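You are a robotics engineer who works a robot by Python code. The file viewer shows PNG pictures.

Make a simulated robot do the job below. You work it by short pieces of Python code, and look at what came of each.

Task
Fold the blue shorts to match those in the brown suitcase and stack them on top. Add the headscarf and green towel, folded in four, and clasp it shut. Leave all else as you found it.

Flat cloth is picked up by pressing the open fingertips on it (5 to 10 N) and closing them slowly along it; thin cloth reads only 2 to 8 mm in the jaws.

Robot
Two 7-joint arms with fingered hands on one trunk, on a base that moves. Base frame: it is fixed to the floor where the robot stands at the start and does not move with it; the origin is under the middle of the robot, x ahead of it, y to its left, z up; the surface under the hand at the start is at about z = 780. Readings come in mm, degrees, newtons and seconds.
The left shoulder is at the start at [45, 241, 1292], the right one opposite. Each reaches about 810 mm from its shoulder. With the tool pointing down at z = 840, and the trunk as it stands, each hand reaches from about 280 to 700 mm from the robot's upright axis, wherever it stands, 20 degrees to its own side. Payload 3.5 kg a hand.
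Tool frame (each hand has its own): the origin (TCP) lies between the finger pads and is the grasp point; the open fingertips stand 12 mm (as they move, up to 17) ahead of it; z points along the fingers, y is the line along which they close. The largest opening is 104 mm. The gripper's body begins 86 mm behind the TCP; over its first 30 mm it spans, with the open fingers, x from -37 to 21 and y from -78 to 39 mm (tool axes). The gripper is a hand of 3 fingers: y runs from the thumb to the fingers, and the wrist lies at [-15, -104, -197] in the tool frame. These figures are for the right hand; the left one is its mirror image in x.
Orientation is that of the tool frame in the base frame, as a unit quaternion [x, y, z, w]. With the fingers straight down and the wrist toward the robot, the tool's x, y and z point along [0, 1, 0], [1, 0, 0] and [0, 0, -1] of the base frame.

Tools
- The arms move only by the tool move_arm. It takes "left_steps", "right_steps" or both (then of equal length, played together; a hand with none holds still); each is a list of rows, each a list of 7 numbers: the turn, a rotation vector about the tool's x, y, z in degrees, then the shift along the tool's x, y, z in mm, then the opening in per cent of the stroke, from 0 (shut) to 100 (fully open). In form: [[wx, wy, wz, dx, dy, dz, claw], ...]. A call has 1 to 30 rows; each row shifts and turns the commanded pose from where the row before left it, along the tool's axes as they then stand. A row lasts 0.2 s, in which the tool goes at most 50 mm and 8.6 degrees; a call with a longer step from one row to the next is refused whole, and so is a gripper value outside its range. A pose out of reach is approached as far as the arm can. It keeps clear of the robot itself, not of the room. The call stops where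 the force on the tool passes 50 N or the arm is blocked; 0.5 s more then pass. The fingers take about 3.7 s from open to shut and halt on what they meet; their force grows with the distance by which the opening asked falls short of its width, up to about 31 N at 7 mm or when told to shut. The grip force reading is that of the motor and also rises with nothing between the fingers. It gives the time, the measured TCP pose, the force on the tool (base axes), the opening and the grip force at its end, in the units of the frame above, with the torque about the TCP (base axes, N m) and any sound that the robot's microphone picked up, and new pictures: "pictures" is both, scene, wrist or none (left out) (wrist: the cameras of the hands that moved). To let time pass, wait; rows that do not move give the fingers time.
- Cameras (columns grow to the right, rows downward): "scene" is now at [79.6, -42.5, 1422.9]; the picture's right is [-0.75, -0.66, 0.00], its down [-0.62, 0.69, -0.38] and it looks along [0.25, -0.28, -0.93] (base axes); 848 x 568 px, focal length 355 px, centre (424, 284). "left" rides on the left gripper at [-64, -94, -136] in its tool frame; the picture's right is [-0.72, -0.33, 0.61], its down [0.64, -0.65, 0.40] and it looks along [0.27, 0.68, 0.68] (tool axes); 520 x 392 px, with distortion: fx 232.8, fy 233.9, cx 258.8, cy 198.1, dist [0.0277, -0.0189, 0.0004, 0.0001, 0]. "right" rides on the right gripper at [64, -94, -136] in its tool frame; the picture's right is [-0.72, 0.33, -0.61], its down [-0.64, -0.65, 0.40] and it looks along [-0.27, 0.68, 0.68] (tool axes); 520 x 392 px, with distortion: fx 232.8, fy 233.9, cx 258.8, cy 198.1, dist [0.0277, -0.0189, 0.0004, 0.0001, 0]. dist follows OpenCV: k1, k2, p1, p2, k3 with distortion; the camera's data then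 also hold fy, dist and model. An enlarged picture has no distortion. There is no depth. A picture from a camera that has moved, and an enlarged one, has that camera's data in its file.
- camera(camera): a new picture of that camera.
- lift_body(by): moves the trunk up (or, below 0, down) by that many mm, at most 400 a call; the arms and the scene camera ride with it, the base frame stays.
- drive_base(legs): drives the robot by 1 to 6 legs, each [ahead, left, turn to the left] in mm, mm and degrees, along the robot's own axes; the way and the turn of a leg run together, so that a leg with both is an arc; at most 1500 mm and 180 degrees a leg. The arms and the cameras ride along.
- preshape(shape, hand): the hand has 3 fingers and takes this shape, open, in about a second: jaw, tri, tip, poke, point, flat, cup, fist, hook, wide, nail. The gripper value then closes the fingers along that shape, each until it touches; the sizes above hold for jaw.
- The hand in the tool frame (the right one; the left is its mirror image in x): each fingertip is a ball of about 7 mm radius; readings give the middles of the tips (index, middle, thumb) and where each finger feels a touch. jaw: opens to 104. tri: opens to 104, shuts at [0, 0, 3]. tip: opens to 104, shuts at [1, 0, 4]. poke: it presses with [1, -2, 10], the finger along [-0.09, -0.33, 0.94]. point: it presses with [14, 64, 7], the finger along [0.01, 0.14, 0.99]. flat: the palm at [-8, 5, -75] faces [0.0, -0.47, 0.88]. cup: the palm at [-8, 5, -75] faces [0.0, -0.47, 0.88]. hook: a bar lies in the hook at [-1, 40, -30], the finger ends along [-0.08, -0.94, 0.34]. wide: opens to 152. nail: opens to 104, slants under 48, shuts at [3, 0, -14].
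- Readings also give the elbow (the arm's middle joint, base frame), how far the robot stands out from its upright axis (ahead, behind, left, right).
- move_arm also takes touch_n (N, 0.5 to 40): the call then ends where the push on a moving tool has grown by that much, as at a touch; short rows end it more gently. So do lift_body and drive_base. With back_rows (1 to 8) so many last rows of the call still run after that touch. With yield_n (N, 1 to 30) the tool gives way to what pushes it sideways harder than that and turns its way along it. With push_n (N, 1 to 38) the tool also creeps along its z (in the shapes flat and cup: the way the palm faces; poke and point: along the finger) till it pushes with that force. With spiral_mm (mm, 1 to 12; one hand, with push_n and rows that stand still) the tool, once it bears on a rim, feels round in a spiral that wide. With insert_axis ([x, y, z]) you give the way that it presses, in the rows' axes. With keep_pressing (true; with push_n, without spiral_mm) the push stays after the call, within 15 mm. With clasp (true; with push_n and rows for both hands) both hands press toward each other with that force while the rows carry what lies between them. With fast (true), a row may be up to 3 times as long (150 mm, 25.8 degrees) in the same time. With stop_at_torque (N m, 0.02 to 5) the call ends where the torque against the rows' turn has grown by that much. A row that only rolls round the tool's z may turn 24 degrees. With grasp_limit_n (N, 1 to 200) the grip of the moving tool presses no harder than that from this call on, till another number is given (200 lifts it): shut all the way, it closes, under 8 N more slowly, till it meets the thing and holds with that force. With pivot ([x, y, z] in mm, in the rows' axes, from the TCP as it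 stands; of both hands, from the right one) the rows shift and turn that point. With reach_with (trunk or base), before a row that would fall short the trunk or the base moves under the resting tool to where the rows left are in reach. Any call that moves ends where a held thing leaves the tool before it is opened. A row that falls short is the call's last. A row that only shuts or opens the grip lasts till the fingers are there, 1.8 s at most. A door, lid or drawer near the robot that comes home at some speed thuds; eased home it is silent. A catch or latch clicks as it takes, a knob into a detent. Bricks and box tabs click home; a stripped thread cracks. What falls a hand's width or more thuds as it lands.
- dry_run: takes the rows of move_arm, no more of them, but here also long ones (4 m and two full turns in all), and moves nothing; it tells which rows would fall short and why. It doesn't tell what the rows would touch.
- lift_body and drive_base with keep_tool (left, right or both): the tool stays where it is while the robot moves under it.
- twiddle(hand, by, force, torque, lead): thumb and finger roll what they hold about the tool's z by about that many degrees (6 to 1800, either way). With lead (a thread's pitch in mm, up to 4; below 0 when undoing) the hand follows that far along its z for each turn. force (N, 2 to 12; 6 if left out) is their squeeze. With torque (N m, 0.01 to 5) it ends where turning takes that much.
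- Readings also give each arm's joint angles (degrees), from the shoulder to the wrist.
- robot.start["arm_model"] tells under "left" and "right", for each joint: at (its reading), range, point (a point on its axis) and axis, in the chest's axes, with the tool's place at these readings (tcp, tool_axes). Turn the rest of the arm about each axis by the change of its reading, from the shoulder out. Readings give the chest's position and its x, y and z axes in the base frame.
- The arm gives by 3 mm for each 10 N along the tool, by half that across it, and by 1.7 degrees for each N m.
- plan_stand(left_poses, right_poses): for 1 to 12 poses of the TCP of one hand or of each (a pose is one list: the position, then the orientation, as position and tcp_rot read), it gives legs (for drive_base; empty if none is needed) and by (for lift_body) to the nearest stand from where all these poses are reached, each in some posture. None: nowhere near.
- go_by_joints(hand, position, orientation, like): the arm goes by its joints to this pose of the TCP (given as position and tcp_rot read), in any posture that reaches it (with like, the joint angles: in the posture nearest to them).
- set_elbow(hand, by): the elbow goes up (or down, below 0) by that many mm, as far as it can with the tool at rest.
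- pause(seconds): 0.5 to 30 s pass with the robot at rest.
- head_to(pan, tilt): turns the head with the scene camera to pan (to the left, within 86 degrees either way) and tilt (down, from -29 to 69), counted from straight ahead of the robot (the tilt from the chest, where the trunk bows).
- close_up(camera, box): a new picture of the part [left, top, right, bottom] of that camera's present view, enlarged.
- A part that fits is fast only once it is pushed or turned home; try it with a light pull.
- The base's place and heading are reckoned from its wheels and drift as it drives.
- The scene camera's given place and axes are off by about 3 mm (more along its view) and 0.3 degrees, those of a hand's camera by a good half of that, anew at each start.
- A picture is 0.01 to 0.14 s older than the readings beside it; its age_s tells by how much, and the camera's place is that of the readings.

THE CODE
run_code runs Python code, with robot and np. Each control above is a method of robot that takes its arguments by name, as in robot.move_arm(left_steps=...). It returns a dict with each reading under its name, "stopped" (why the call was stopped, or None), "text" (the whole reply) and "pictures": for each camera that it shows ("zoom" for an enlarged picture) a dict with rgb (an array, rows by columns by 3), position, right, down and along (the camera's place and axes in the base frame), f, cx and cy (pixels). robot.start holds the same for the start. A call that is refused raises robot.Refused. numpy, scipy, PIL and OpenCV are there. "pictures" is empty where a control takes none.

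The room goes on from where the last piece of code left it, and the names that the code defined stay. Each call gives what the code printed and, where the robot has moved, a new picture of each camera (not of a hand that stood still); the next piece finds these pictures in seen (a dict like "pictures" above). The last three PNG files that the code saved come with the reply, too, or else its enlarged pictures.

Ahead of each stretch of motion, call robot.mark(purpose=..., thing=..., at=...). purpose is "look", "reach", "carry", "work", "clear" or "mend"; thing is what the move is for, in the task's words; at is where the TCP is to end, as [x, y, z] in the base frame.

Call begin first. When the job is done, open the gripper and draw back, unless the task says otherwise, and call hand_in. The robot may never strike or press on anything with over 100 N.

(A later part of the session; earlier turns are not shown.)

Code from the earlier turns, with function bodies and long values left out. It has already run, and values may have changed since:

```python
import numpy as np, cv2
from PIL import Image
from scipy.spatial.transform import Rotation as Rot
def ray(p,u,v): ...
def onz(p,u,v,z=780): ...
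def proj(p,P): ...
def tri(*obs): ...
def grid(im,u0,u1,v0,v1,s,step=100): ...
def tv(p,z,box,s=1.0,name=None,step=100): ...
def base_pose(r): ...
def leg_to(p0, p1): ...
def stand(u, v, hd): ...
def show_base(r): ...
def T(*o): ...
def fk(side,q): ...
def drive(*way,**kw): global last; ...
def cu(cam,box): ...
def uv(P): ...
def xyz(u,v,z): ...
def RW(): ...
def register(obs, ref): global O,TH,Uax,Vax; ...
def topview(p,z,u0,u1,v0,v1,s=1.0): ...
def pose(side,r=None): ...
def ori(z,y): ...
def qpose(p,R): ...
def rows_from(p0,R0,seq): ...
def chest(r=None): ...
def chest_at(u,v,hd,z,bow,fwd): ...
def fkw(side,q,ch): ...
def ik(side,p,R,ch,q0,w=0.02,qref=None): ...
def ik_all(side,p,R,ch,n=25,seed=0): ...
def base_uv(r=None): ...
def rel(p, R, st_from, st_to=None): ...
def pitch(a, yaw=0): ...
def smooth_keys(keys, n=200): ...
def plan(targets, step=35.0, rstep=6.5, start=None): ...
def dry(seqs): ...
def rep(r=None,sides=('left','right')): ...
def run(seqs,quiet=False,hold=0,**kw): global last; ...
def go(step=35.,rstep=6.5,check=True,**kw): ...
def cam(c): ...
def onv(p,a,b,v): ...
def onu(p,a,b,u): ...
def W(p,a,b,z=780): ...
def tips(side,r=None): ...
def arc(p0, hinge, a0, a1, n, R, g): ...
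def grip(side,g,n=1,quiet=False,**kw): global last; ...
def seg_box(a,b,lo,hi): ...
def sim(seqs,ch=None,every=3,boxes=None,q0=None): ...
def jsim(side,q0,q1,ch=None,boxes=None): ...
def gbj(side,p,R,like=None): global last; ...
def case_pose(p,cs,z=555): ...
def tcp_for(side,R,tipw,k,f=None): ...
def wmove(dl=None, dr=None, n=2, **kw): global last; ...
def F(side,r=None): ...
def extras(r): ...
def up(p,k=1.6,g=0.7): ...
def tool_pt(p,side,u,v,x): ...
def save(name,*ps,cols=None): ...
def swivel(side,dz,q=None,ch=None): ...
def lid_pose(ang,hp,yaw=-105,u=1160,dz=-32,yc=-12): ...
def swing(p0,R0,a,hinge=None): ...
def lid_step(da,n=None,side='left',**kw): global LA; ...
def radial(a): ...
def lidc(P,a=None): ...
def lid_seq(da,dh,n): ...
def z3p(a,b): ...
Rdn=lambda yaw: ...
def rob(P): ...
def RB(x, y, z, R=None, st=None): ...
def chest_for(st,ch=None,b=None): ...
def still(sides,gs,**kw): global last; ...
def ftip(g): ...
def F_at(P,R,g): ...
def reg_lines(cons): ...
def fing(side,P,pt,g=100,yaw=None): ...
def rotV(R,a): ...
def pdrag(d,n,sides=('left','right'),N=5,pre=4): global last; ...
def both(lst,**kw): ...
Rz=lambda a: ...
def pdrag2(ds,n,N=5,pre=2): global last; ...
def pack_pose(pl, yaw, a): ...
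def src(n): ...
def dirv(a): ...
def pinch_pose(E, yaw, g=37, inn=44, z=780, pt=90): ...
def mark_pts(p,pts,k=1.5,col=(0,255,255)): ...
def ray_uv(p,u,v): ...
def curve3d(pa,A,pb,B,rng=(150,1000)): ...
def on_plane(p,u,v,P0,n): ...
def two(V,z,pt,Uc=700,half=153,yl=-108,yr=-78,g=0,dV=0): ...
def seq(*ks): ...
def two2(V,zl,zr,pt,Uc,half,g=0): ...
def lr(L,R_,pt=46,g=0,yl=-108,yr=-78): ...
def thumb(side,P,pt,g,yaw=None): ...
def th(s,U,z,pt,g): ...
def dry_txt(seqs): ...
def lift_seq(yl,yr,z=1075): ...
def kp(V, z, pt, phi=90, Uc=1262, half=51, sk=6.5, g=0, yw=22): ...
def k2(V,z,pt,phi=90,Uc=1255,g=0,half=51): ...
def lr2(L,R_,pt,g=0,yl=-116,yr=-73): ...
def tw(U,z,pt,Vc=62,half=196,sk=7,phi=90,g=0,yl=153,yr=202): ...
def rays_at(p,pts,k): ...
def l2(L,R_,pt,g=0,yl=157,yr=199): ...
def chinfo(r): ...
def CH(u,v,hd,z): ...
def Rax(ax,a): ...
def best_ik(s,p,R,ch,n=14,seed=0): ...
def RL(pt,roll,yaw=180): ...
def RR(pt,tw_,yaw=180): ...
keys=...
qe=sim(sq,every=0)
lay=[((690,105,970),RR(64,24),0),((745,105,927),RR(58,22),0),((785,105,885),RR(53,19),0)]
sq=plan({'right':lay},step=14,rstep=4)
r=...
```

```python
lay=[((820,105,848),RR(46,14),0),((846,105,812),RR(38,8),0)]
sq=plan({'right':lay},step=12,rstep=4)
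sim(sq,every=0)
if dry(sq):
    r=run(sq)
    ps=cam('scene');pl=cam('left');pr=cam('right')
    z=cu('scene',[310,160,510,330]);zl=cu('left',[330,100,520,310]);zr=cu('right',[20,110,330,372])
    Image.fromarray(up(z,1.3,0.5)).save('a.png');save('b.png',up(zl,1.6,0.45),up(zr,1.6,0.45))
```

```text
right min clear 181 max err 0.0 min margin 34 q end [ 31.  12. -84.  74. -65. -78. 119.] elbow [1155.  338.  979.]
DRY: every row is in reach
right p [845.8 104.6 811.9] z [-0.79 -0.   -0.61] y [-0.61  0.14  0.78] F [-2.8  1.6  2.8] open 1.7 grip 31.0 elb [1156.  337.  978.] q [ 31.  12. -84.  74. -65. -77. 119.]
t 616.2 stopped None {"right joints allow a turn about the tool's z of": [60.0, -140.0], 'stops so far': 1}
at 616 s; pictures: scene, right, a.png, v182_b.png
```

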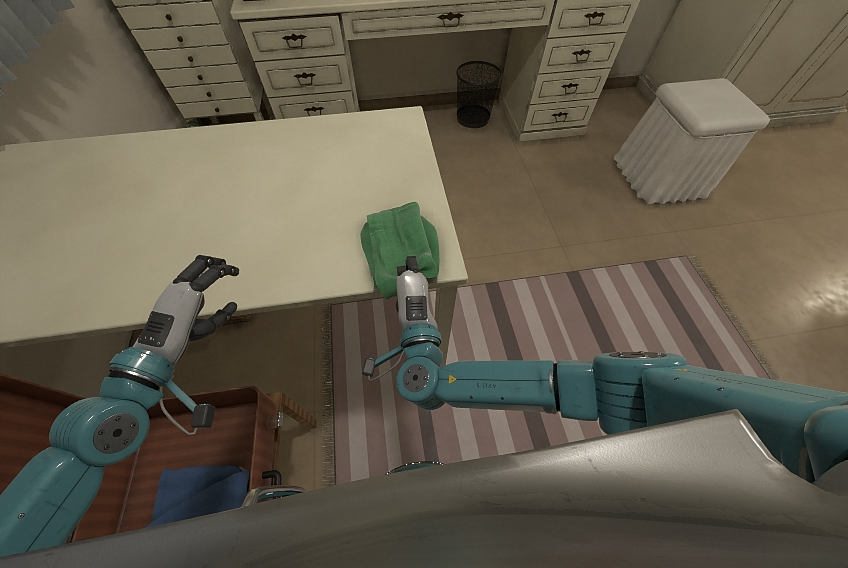

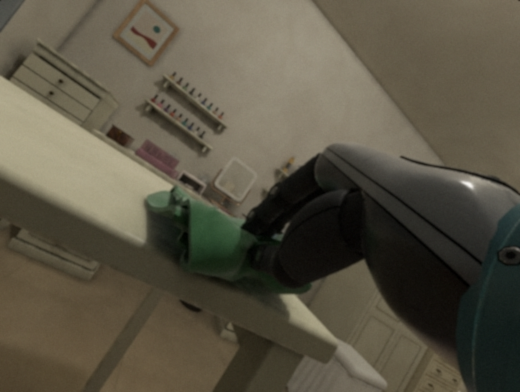

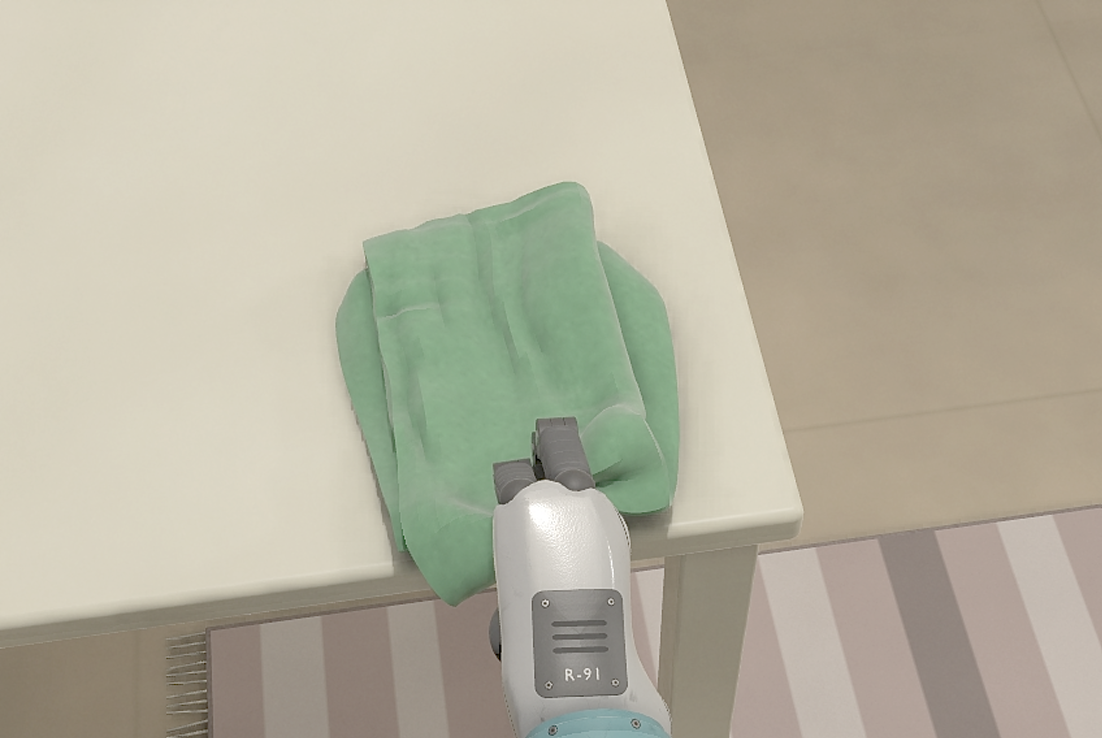

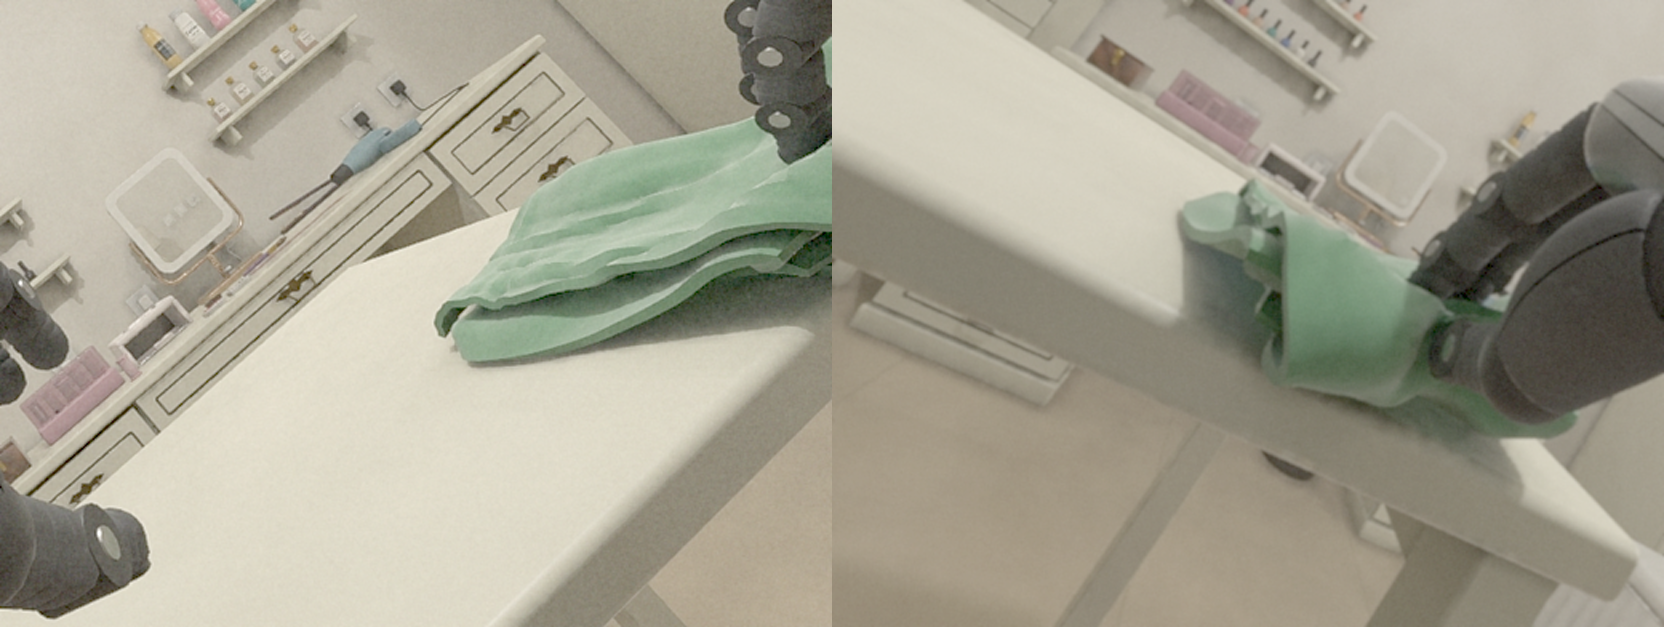

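```python
robot.mark(purpose='clear',thing='green towel',at=list(xyz(930,150,830)))
Rr=RR(38,8)
sq=plan({'right':[((849,105,813),Rr,10),((858,106,816),Rr,24),((880,112,820),RR(37,4,186),38),((925,150,835),pitch(36,200),42)]},step=9,rstep=4)
sim(sq,every=0)
if dry(sq):
    r=run(sq)
    z=cu('scene',[330,180,490,320]);zl=cu('left',[350,100,520,300]);zr=cu('right',[20,110,330,372])
    Image.fromarray(up(z,1.3,0.5)).save('a.png');save('b.png',up(zl,1.6,0.45),up(zr,1.6,0.45))
    tv(z,795,(600,900,-20,240),3,'tv.png',step=50)
```

```text
right min clear 191 max err 0.0 min margin 36 q end [ 33.  38. -96.  99. -78. -66. 122.] elbow [1172.  468. 1022.]
DRY: every row is in reach
right p [924.8 150.7 835.1] z [-0.76 -0.28 -0.59] y [-0.55 -0.2   0.81] F [-1.2  1.3 -1. ] open 42.6 grip 0.0 elb [1170.  468. 1024.] q [ 34.  38. -97.  99. -78. -67. 122.]
t 618.9 stopped None {"right joints allow a turn about the tool's z of": [160.0, -130.0], 'stops so far': 1}
at 619 s; pictures: scene, right, a.png, v183_b.png, tv.png
```

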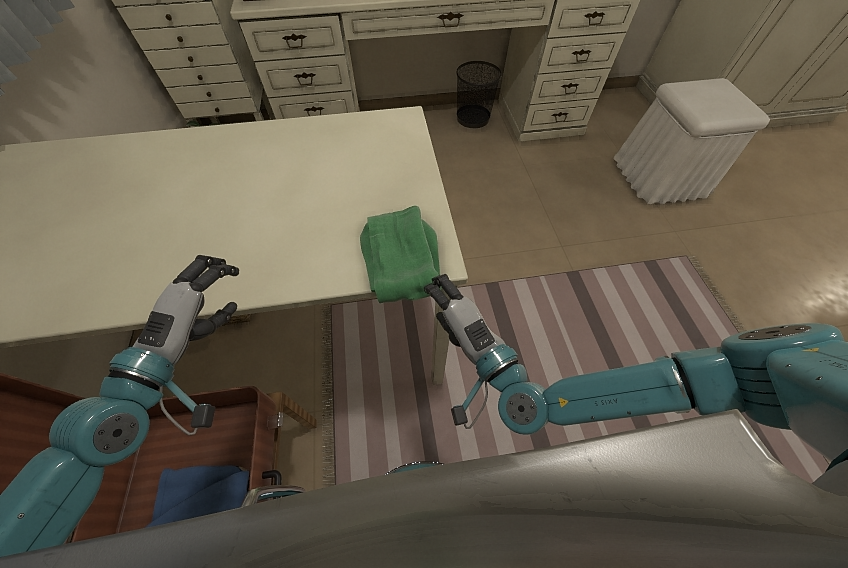

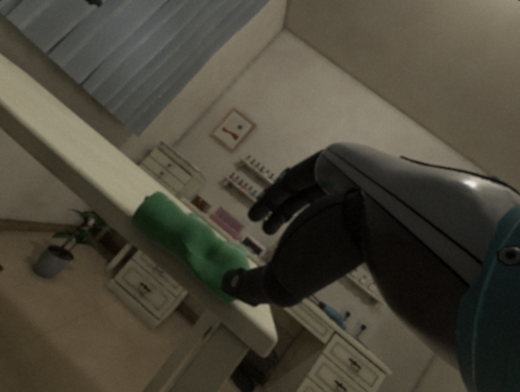

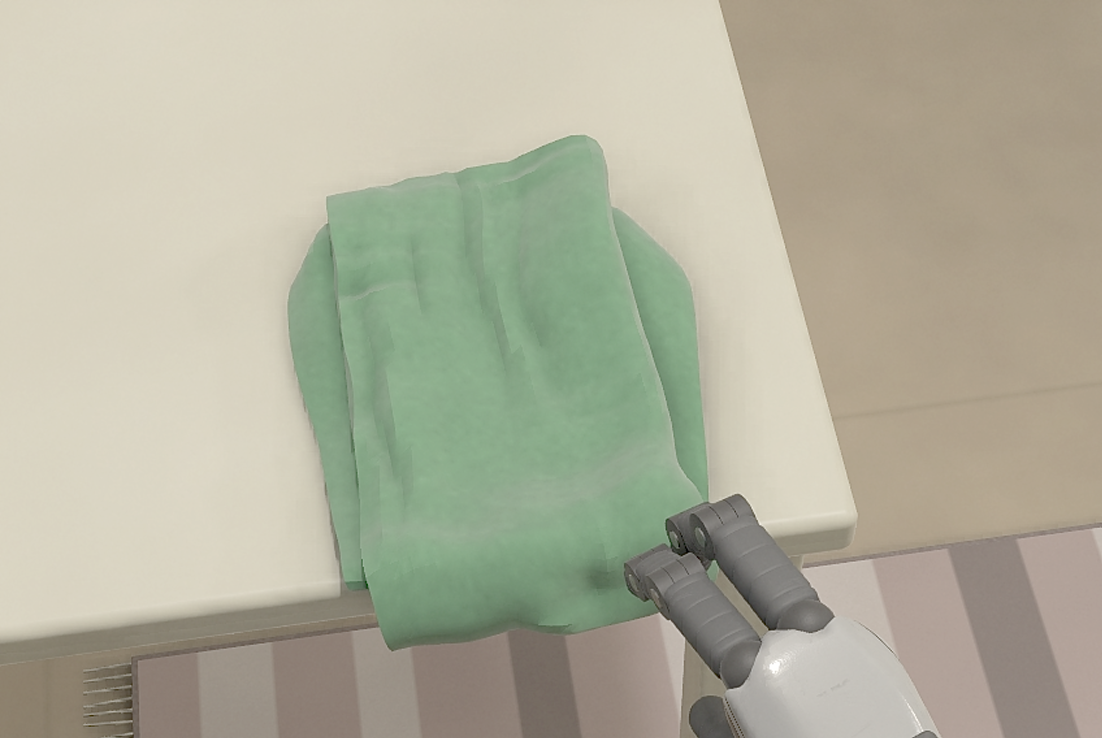

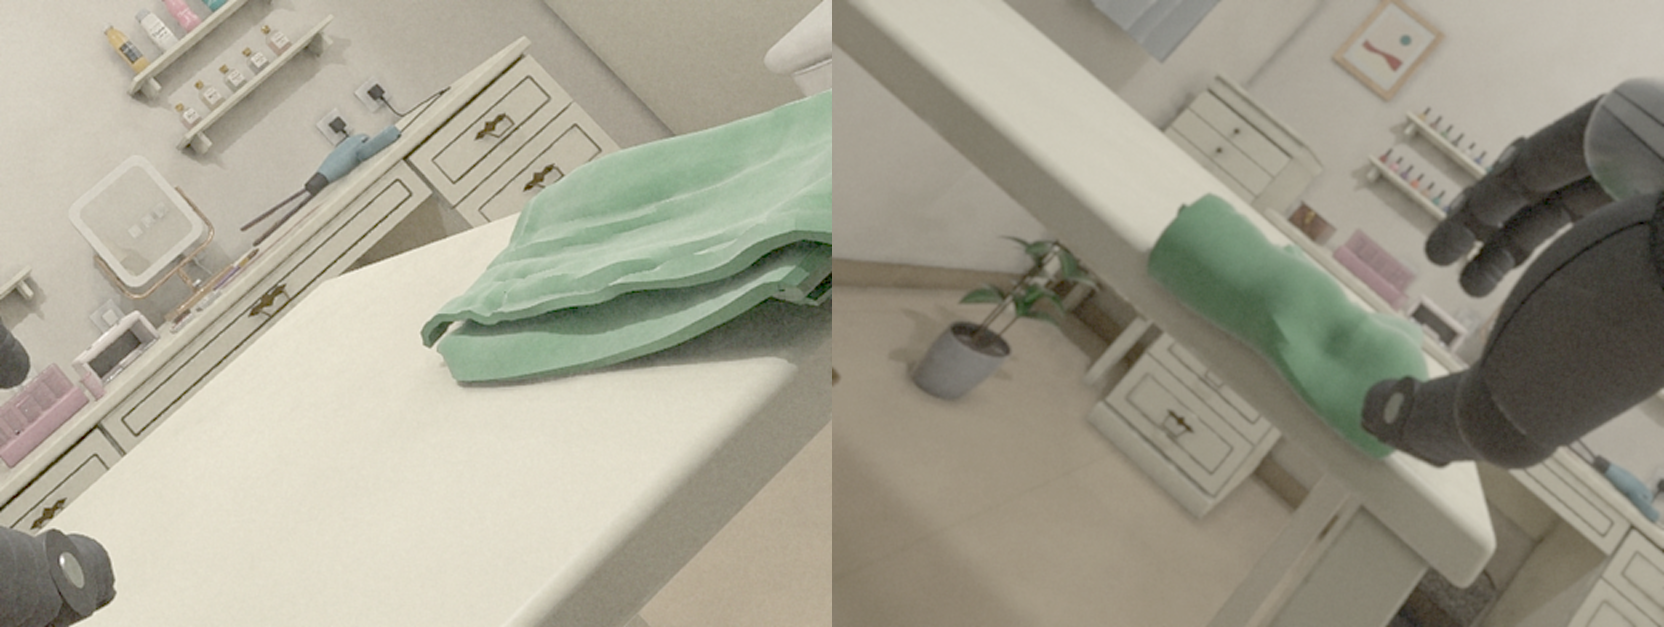

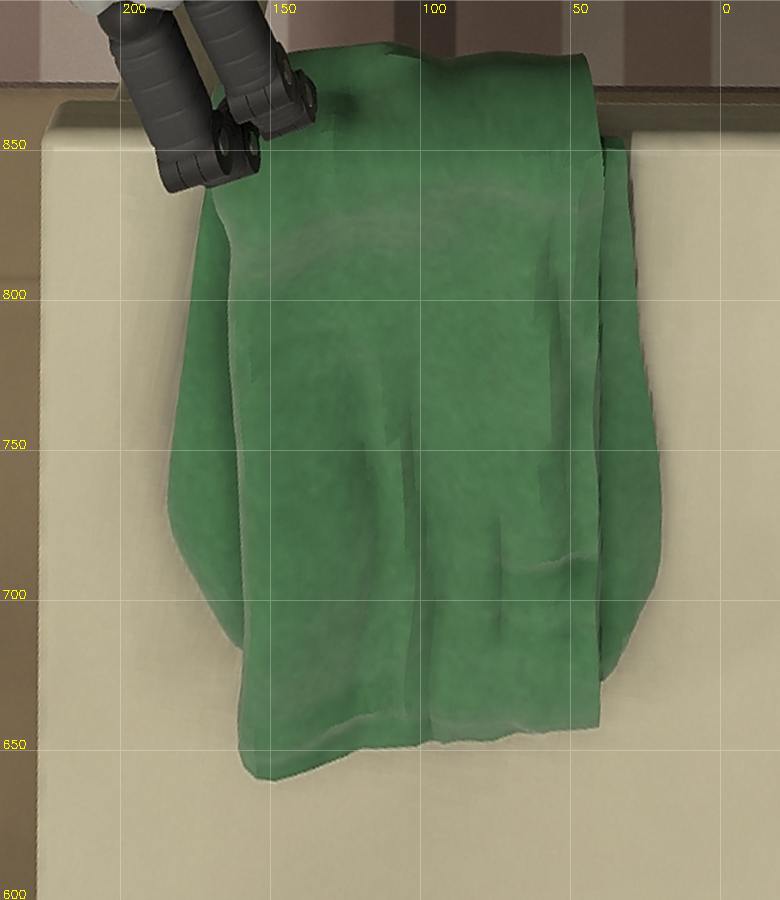

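```python
robot.mark(purpose='reach',thing='green towel',at=list(xyz(862,105,788)))
keys={'left':[((925,-60,860),pitch(38,156),46),((915,25,808),pitch(34,154),48)],
      'right':[((922,160,822),pitch(35,203),45),((915,172,805),pitch(34,205),48)]}
sq=plan(keys,step=22,rstep=5)
qe=sim(sq,every=3);dry(sq)
nx={'left':[((862,60,788),pitch(33,154),48),((885,60,790),pitch(33,154),0),((880,60,860),pitch(48,152),0),((830,60,960),pitch(62,152),0),((820,60,1030),pitch(70,152),0)],
    'right':[((862,148,788),pitch(33,205),48),((885,148,790),pitch(33,205),0),((880,148,860),pitch(48,207),0),((830,148,960),pitch(62,208),0),((820,148,1030),pitch(70,208),0)]}
st={s:(np.array(keys[s][-1][0],float),keys[s][-1][1]) for s in keys}
s2=plan(nx,start=st,step=22);sim(s2,every=3,q0=qe)
dry({s:sq[s]+s2[s] for s in sq})
```

```text
left 0 q [-14.  36. -13. 114.  53.   4. -26.] err 0.0 elbow [1349. -346. 1006.] clear 261
left 3 q [-14.  29. -20. 111.  49.   7. -30.] err 0.0 elbow [1355. -314.  987.] clear 256
left 6 q [-11.  24. -28. 104.  45.  14. -32.] err 0.0 elbow [1348. -285.  972.] clear 249
left 9 q [ -4.  18. -38.  91.  40.  23. -30.] err 0.0 elbow [1316. -254.  958.] clear 228
left 10 q [ -2.  16. -40.  86.  39.  27. -29.] err 0.0 elbow [1305. -242.  954.] clear 222
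left min clear 222 max err 0.0 min margin 30 q end [ -2.  16. -40.  86.  39.  27. -29.] elbow [1305. -242.  954.]
right 0 q [ 34.  38. -98.  99. -78. -67. 123.] err 0.0 elbow [1169.  469. 1024.] clear 247
right 3 q [ 34.  39. -99.  96. -81. -66. 127.] err 0.0 elbow [1168.  471. 1026.] clear 241
right 6 q [ 35.  39. -99.  94. -83. -65. 131.] err 0.0 elbow [1166.  471. 1027.] clear 235
right 9 q [  35.   39. -100.   90.  -86.  -65.  136.] err 0.0 elbow [1165.  470. 1027.] clear 227
right 10 q [  35.   39. -101.   88.  -87.  -65.  137.] err 0.0 elbow [1164.  469. 1027.] clear 225
right min clear 225 max err 0.0 min margin 35 q end [  35.   39. -101.   88.  -87.  -65.  137.] elbow [1164.  469. 1027.]
DRY: every row is in reach
left 0 q [  2.  14. -42.  80.  38.  28. -28.] err 0.0 elbow [1286. -230.  951.] clear 204
left 3 q [  7.   9. -44.  71.  37.  31. -26.] err 0.0 elbow [1261. -205.  949.] clear 185
left 6 q [ -5.  -2. -22.  99.  30. -11. -37.] err 0.0 elbow [1320. -156.  948.] clear 215
left 9 q [ -1. -15. -14. 110.  15. -39. -31.] err 0.0 elbow [1296.  -93.  958.] clear 252
left 12 q [ 11. -22. -12. 113.   3. -62. -26.] err 0.0 elbow [1237.  -59.  976.] clear 306
left 15 q [ 25. -22. -14. 113.  -2. -82. -16.] err 0.0 elbow [1170.  -58.  998.] clear 377
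left min clear 168 max err 0.0 min margin 1 q end [ 25. -22. -14. 113.  -2. -82. -16.] elbow [1170.  -58.  998.]
right 0 q [  36.   36. -100.   84.  -87.  -64.  139.] err 0.0 elbow [1156.  457. 1023.] clear 206
right 3 q [  37.   31. -100.   77.  -87.  -64.  142.] err 0.0 elbow [1147.  433. 1014.] clear 186
right 6 q [ 46.  43. -99. 104. -61. -51. 117.] err 0.0 elbow [1132.  487. 1063.] clear 216
right 9 q [  61.   46. -100.  115.  -31.  -48.  100.] err 0.0 elbow [1100.  501. 1116.] clear 252
right 12 q [  79.   46. -102.  119.   -1.  -47.   87.] err 0.0 elbow [1068.  501. 1178.] clear 306
right 15 q [  95.   45. -104.  120.   26.  -48.   76.] err 0.0 elbow [1052.  496. 1242.] clear 377
right min clear 169 max err 0.0 min margin 24 q end [  95.   45. -104.  120.   26.  -48.   76.] elbow [1052.  496. 1242.]
DRY: every row is in reach
at 619 s; pictures: scene
```

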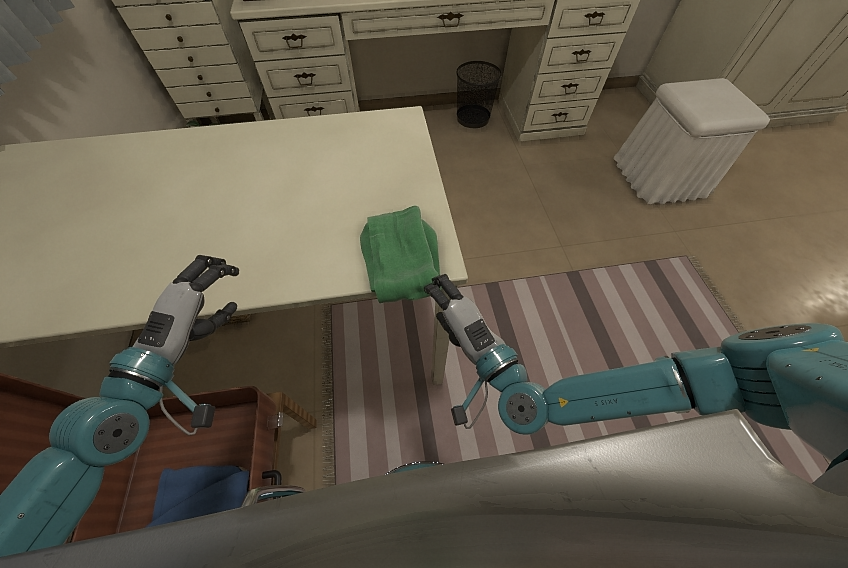

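```python
r=go(left=[((915,-75,835),pitch(38,156),46)],step=22)
zl=cu('left',[330,70,520,280]);z=cu('scene',[345,250,445,320])
Image.fromarray(up(zl,2.2,0.45)).save('a.png');Image.fromarray(up(z,1.3,0.45)).save('b.png');print(uv(zl['position']))
```

```text
DRY: every row is in reach
left p [915.2 -74.1 835.4] z [-0.72  0.32 -0.62] y [-0.56  0.25  0.79] F [ 1.3 -2.2  0.7] open 46.1 grip 0.0 elb [1335. -306.  979.] q [ -9.  28. -30. 100.  45.  17. -27.]
t 620.6 stopped None {"left joints allow a turn about the tool's z of": [130.0, -40.0], 'stops so far': 1}
[1091.6  -83.2  844.5]
at 621 s; pictures: scene, left, a.png, b.png
```

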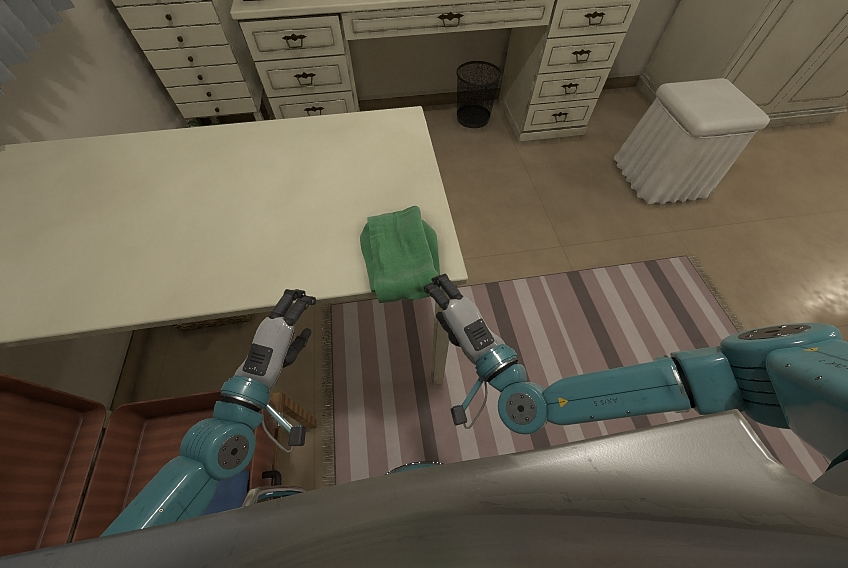

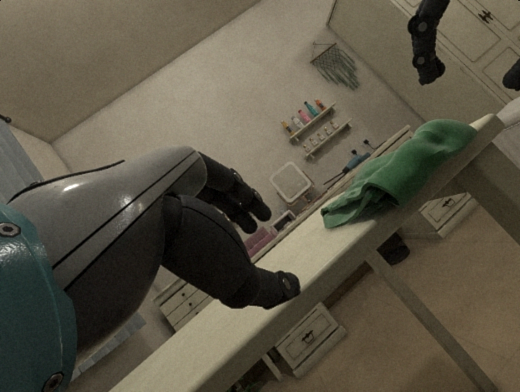

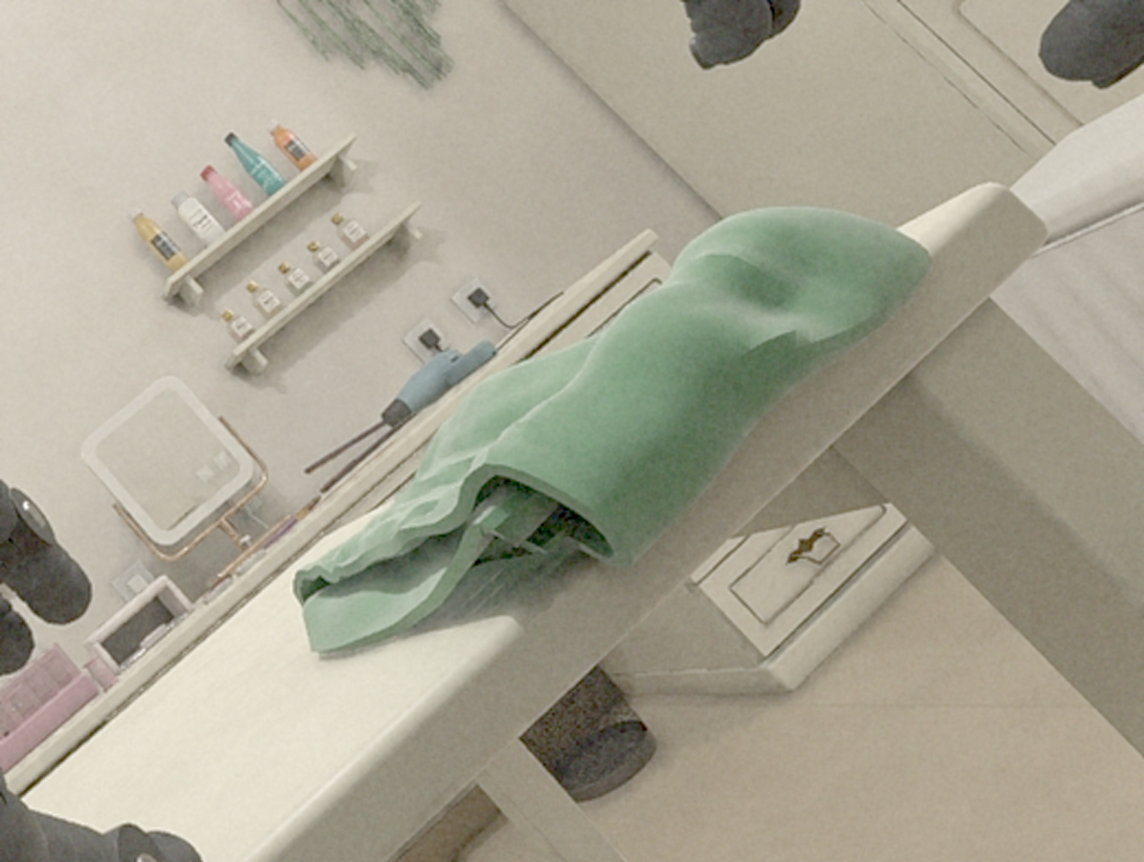

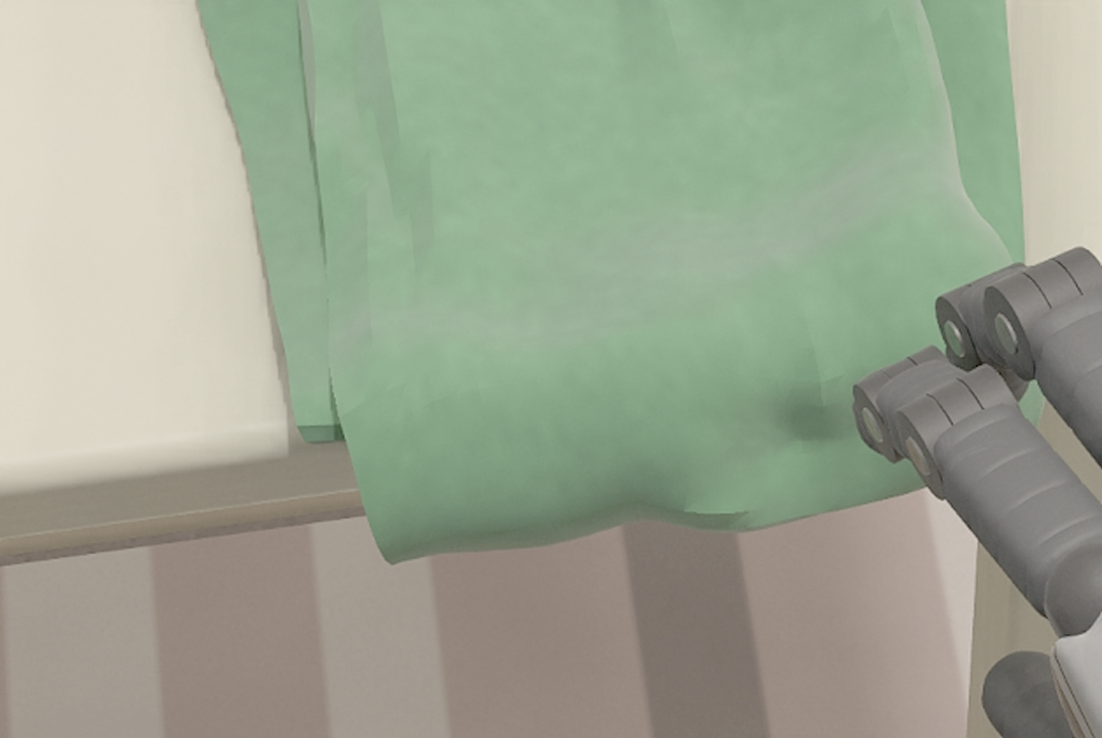

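```python
print('outer tip',T((zl,628/2.2,560/2.2),(z,390/1.3,558/1.3)))
print('inner ridge',T((zl,480/2.2,525/2.2),(z,302/1.3,436/1.3)))
print('outer top kink',T((zl,484/2.2,466/2.2),(z,338/1.3,410/1.3)))
print('mid crease',T((zl,795/2.2,333/2.2),(z,748/1.3,513/1.3)))
print('fold tip',on_plane(zl,928/2.2,258/2.2,[0,175,0],np.array([0,1.,0])),on_plane(zl,928/2.2,258/2.2,[0,165,0],np.array([0,1.,0])))
print('table edge',on_plane(zl,520/2.2,622/2.2,[0,0,778],np.array([0,0,1.])),on_plane(zl,1000/2.2,187/2.2,[0,0,778],np.array([0,0,1.])),W(z,100/1.3,478/1.3,777))
print('inner 2nd',on_plane(zl,540/2.2,551/2.2,[0,52,0],np.array([0,1.,0])),'bottom hem',on_plane(zl,580/2.2,548/2.2,[0,56,0],np.array([0,1.,0])))
zr=cu('right',[110,160,300,330]);Image.fromarray(up(zr,2.2,0.45)).save('a.png');print(uv(zr['position']))
```

```text
outer tip (array([874. ,  47.1, 778.9]), [2.4, 2.4])
inner ridge (array([859.4,  34.4, 804. ]), [1.4, 1.4])
outer top kink (array([862.7,  42.9, 815.1]), [2.5, 2.5])
mid crease (array([883.3, 112.7, 793.5]), [1.5, 1.5])
fold tip [865.5 175.  779.8] [874.2 165.  782.3]
table edge [853.6  29.3 778. ] [855.7 218.6 778. ] [844.7  -7.3 777. ]
inner 2nd [842.9  52.  785. ] bottom hem [851.5  56.  781. ]
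[1100.5  146.5  840. ]
at 621 s; pictures: a.png
```

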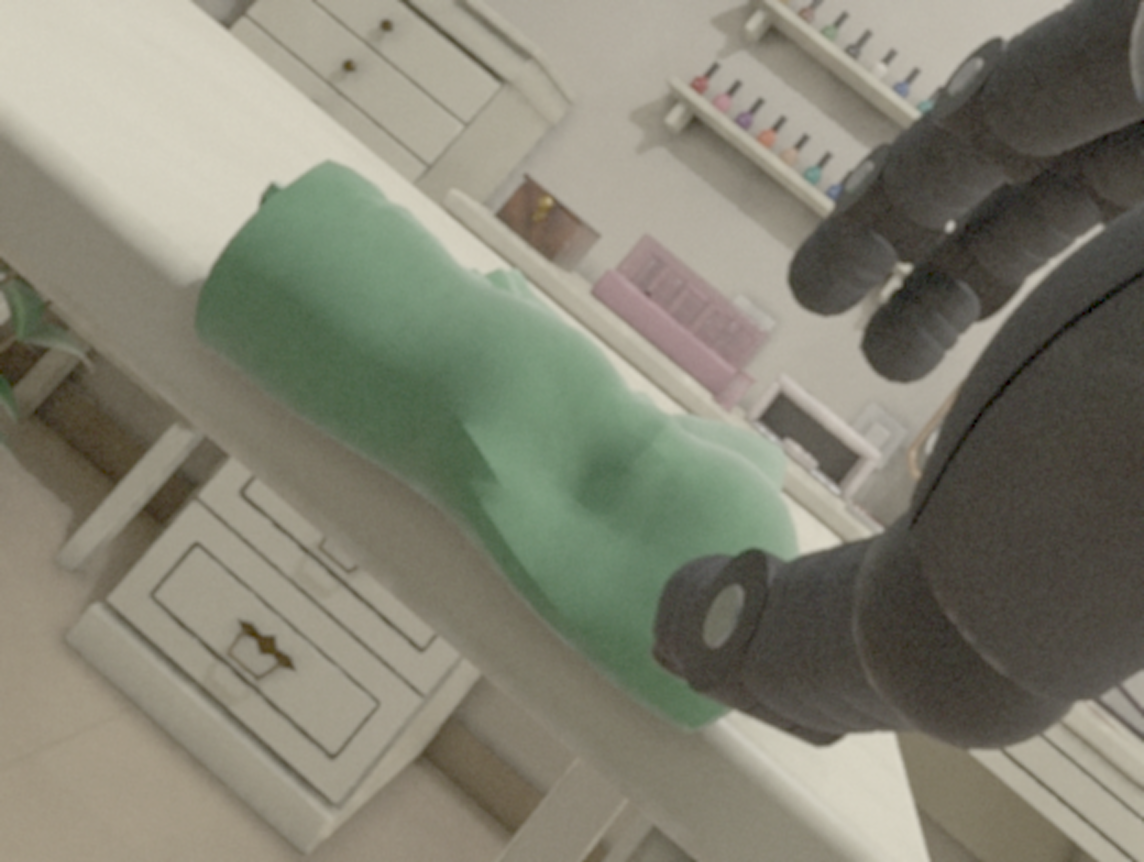

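```python
keys={'left':[((925,10,815),pitch(34,154),58),((928,35,800),pitch(33,154),64)],
      'right':[((895,163,797),pitch(33,204),62),((859,147,791),pitch(32,204),62)]}
sq=plan(keys,step=16,rstep=5)
sim(sq,every=0)
if dry(sq):
    r=run(sq,hold=1)
    zr=cu('right',[130,150,330,340]);zl=cu('left',[240,110,460,320])
    save('b.png',up(zl,1.7,0.45),up(zr,1.7,0.45))
    z=cu('scene',[330,230,490,350]);Image.fromarray(up(z,1.2,0.5)).save('a.png')
```

```text
left min clear 233 max err 0.0 min margin 38 q end [ -2.  15. -42.  83.  37.  30. -29.] elbow [1309. -236.  953.]
right min clear 166 max err 0.0 min margin 28 q end [ 38.  28. -99.  73. -87. -63. 144.] elbow [1139.  422. 1013.]
DRY: every row is in reach
left p [927.8  34.8 799.8] z [-0.75  0.37 -0.54] y [-0.49  0.24  0.84] F [ 2.  -2.5  0.3] open 68.4 grip 0.1 elb [1309. -236.  953.] q [ -2.  15. -42.  83.  36.  30. -28.]
right p [859.  147.  791.8] z [-0.77 -0.35 -0.53] y [-0.49 -0.22  0.84] F [-1.6  1.3 -1.1] open 64.4 grip 0.1 elb [1141.  424. 1012.] q [ 38.  29. -98.  73. -88. -62. 144.]
t 622.7 stopped None {"left joints allow a turn about the tool's z of": [300.0, -40.0], "right joints allow a turn about the tool's z of": [170.0, -270.0], 'stops so far': 1}
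at 623 s; pictures: scene, right, left, v184_b.png, a.png
```

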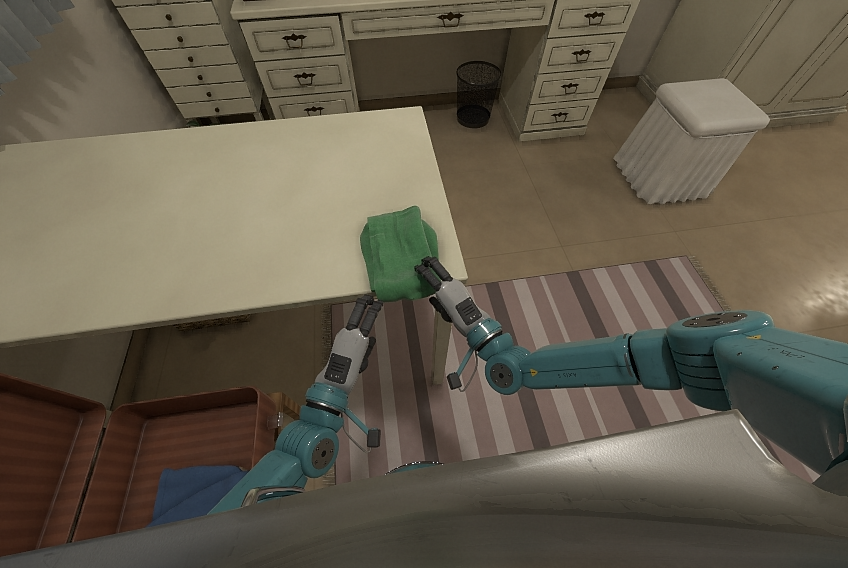

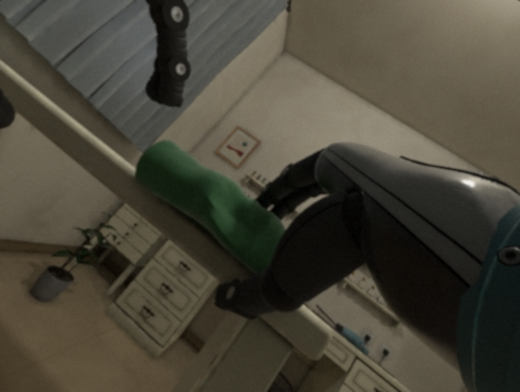

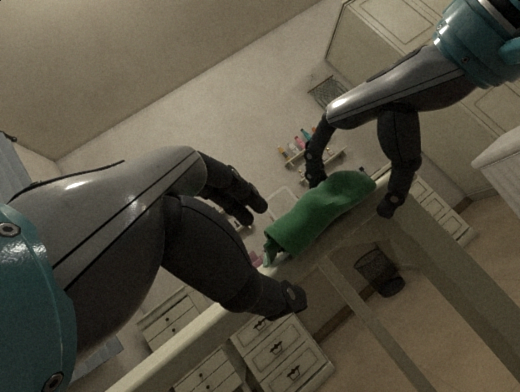

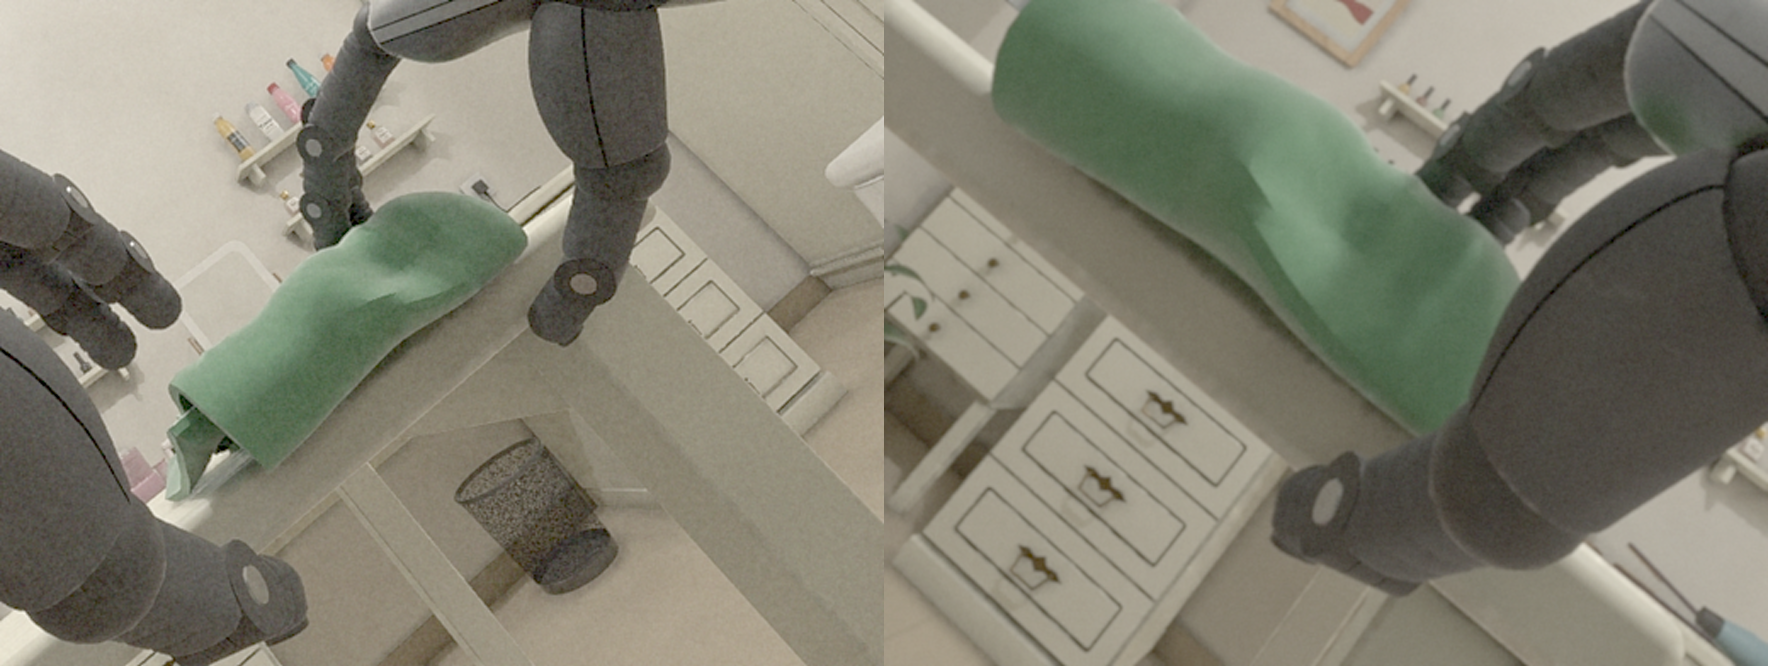

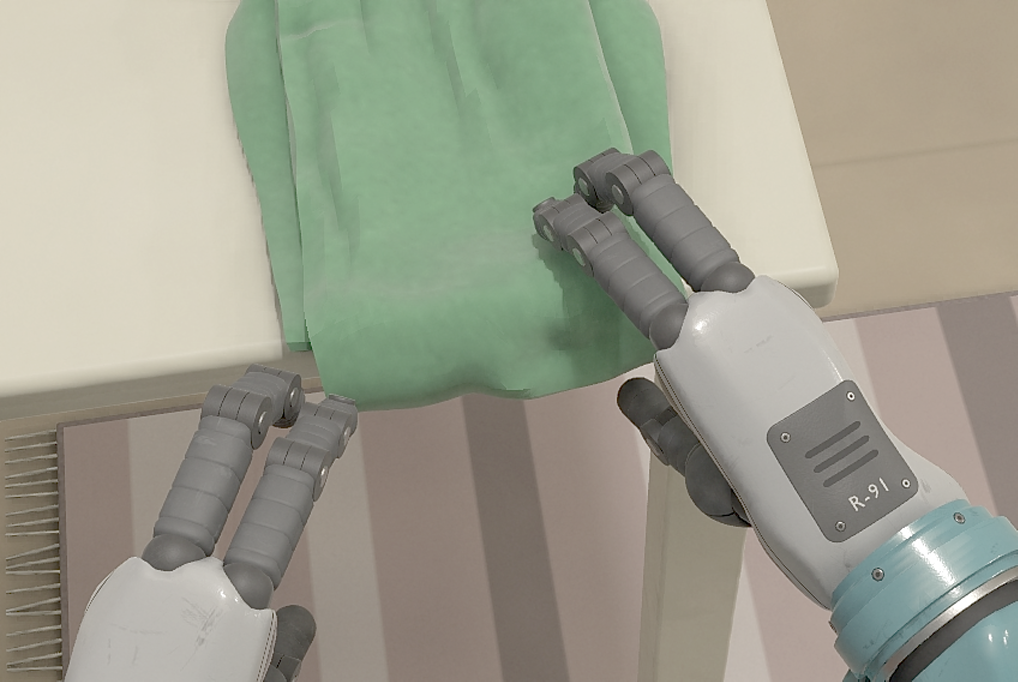

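```python
r=still(('right',),[50,36,22,8,0,0],grasp_limit_n=12);rep(r,('right',));print(r['right_fingertips'])
zr=cu('right',[130,150,330,340]);zl=cu('left',[240,110,460,320])
save('b.png',up(zl,1.7,0.45),up(zr,1.7,0.45))
```

```text
right p [859.1 146.9 792.1] z [-0.77 -0.35 -0.53] y [-0.49 -0.22  0.84] F [-2.1  1.2  1.4] open 19.7 grip 11.5 elb [1141.  424. 1012.] q [ 38.  29. -98.  73. -88. -62. 144.]
t 625.8 stopped None {'left_mean force': [0.56, -3.13, 0.23], 'right_mean force': [-1.06, 1.73, -0.37], "right joints allow a turn about the tool's z of": [170.0, -270.0], 'stops so far': 1}
[[6.3, 14.5, 2.9], [-11.4, 16.7, 4.2], [1.3, -10.6, 1.6]]
at 626 s; pictures: scene, right, v185_b.png
```

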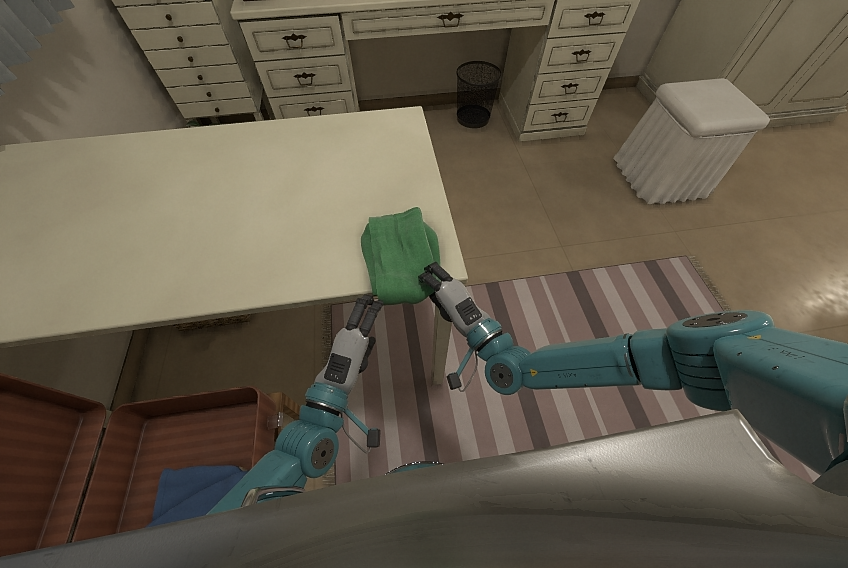

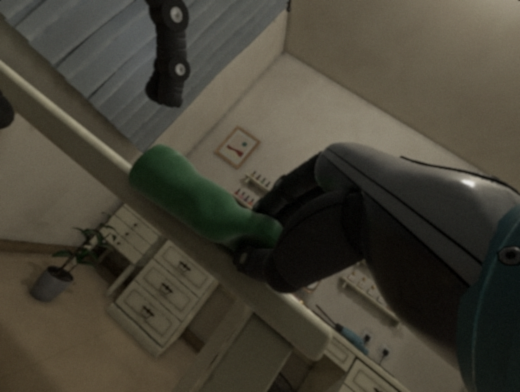

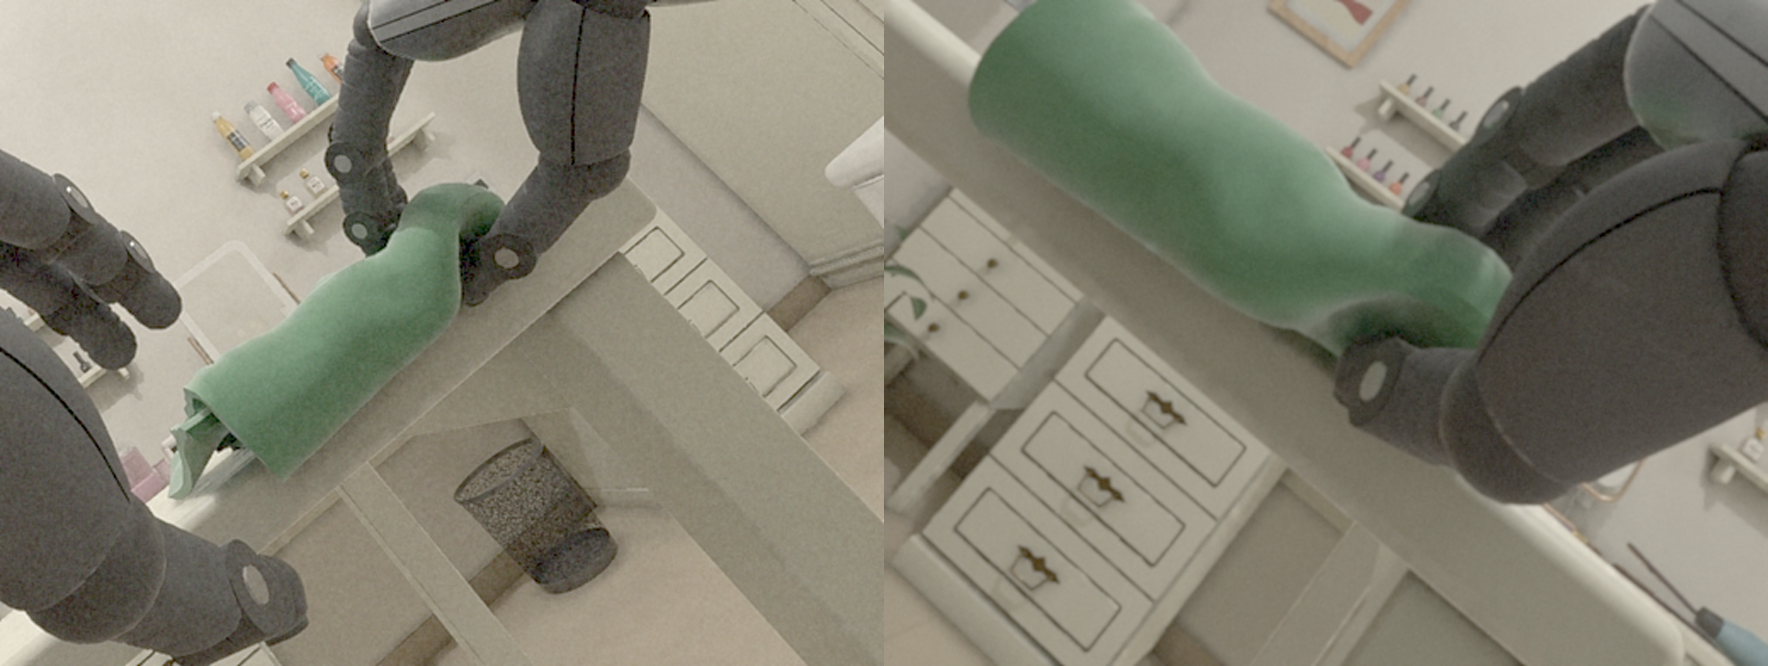

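```python
keys={'left':[((926,38,800),pitch(32,154),76),((900,48,796),pitch(30,154),78)],
      'right':[((872,147,793),pitch(32,204),0),((880,147,794),pitch(32,204),0)]}
sq=plan(keys,step=8,rstep=5)
if dry(sq):
    r=run(sq,hold=2)
    zr=cu('right',[60,80,330,340]);zl=cu('left',[220,110,460,340])
    save('b.png',up(zl,1.7,0.45),up(zr,1.7,0.45))
    z=cu('scene',[330,230,490,350]);Image.fromarray(up(z,1.2,0.5)).save('a.png')
```

```text
DRY: every row is in reach
left p [900.1  48.2 796.5] z [-0.78  0.38 -0.5 ] y [-0.45  0.22  0.87] F [ 2.2 -2.6  0.4] open 83.8 grip 0.1 elb [1277. -218.  950.] q [  4.  12. -45.  73.  35.  36. -24.]
right p [880.  146.9 792.6] z [-0.78 -0.34 -0.53] y [-0.48 -0.21  0.85] F [-3.1  0.8 -0.2] open 16.5 grip 11.8 elb [1152.  430. 1009.] q [ 35.  30. -98.  76. -88. -64. 141.]
t 627.6 stopped None {'left_mean force': [0.59, -3.0, 0.31], 'right_mean force': [-2.34, 2.06, -0.41], "left joints allow a turn about the tool's z of": [310.0, -30.0], "right joints allow a turn about the tool's z of": [170.0, -270.0], 'stops so far': 1}
at 628 s; pictures: scene, right, left, v186_b.png, a.png
```

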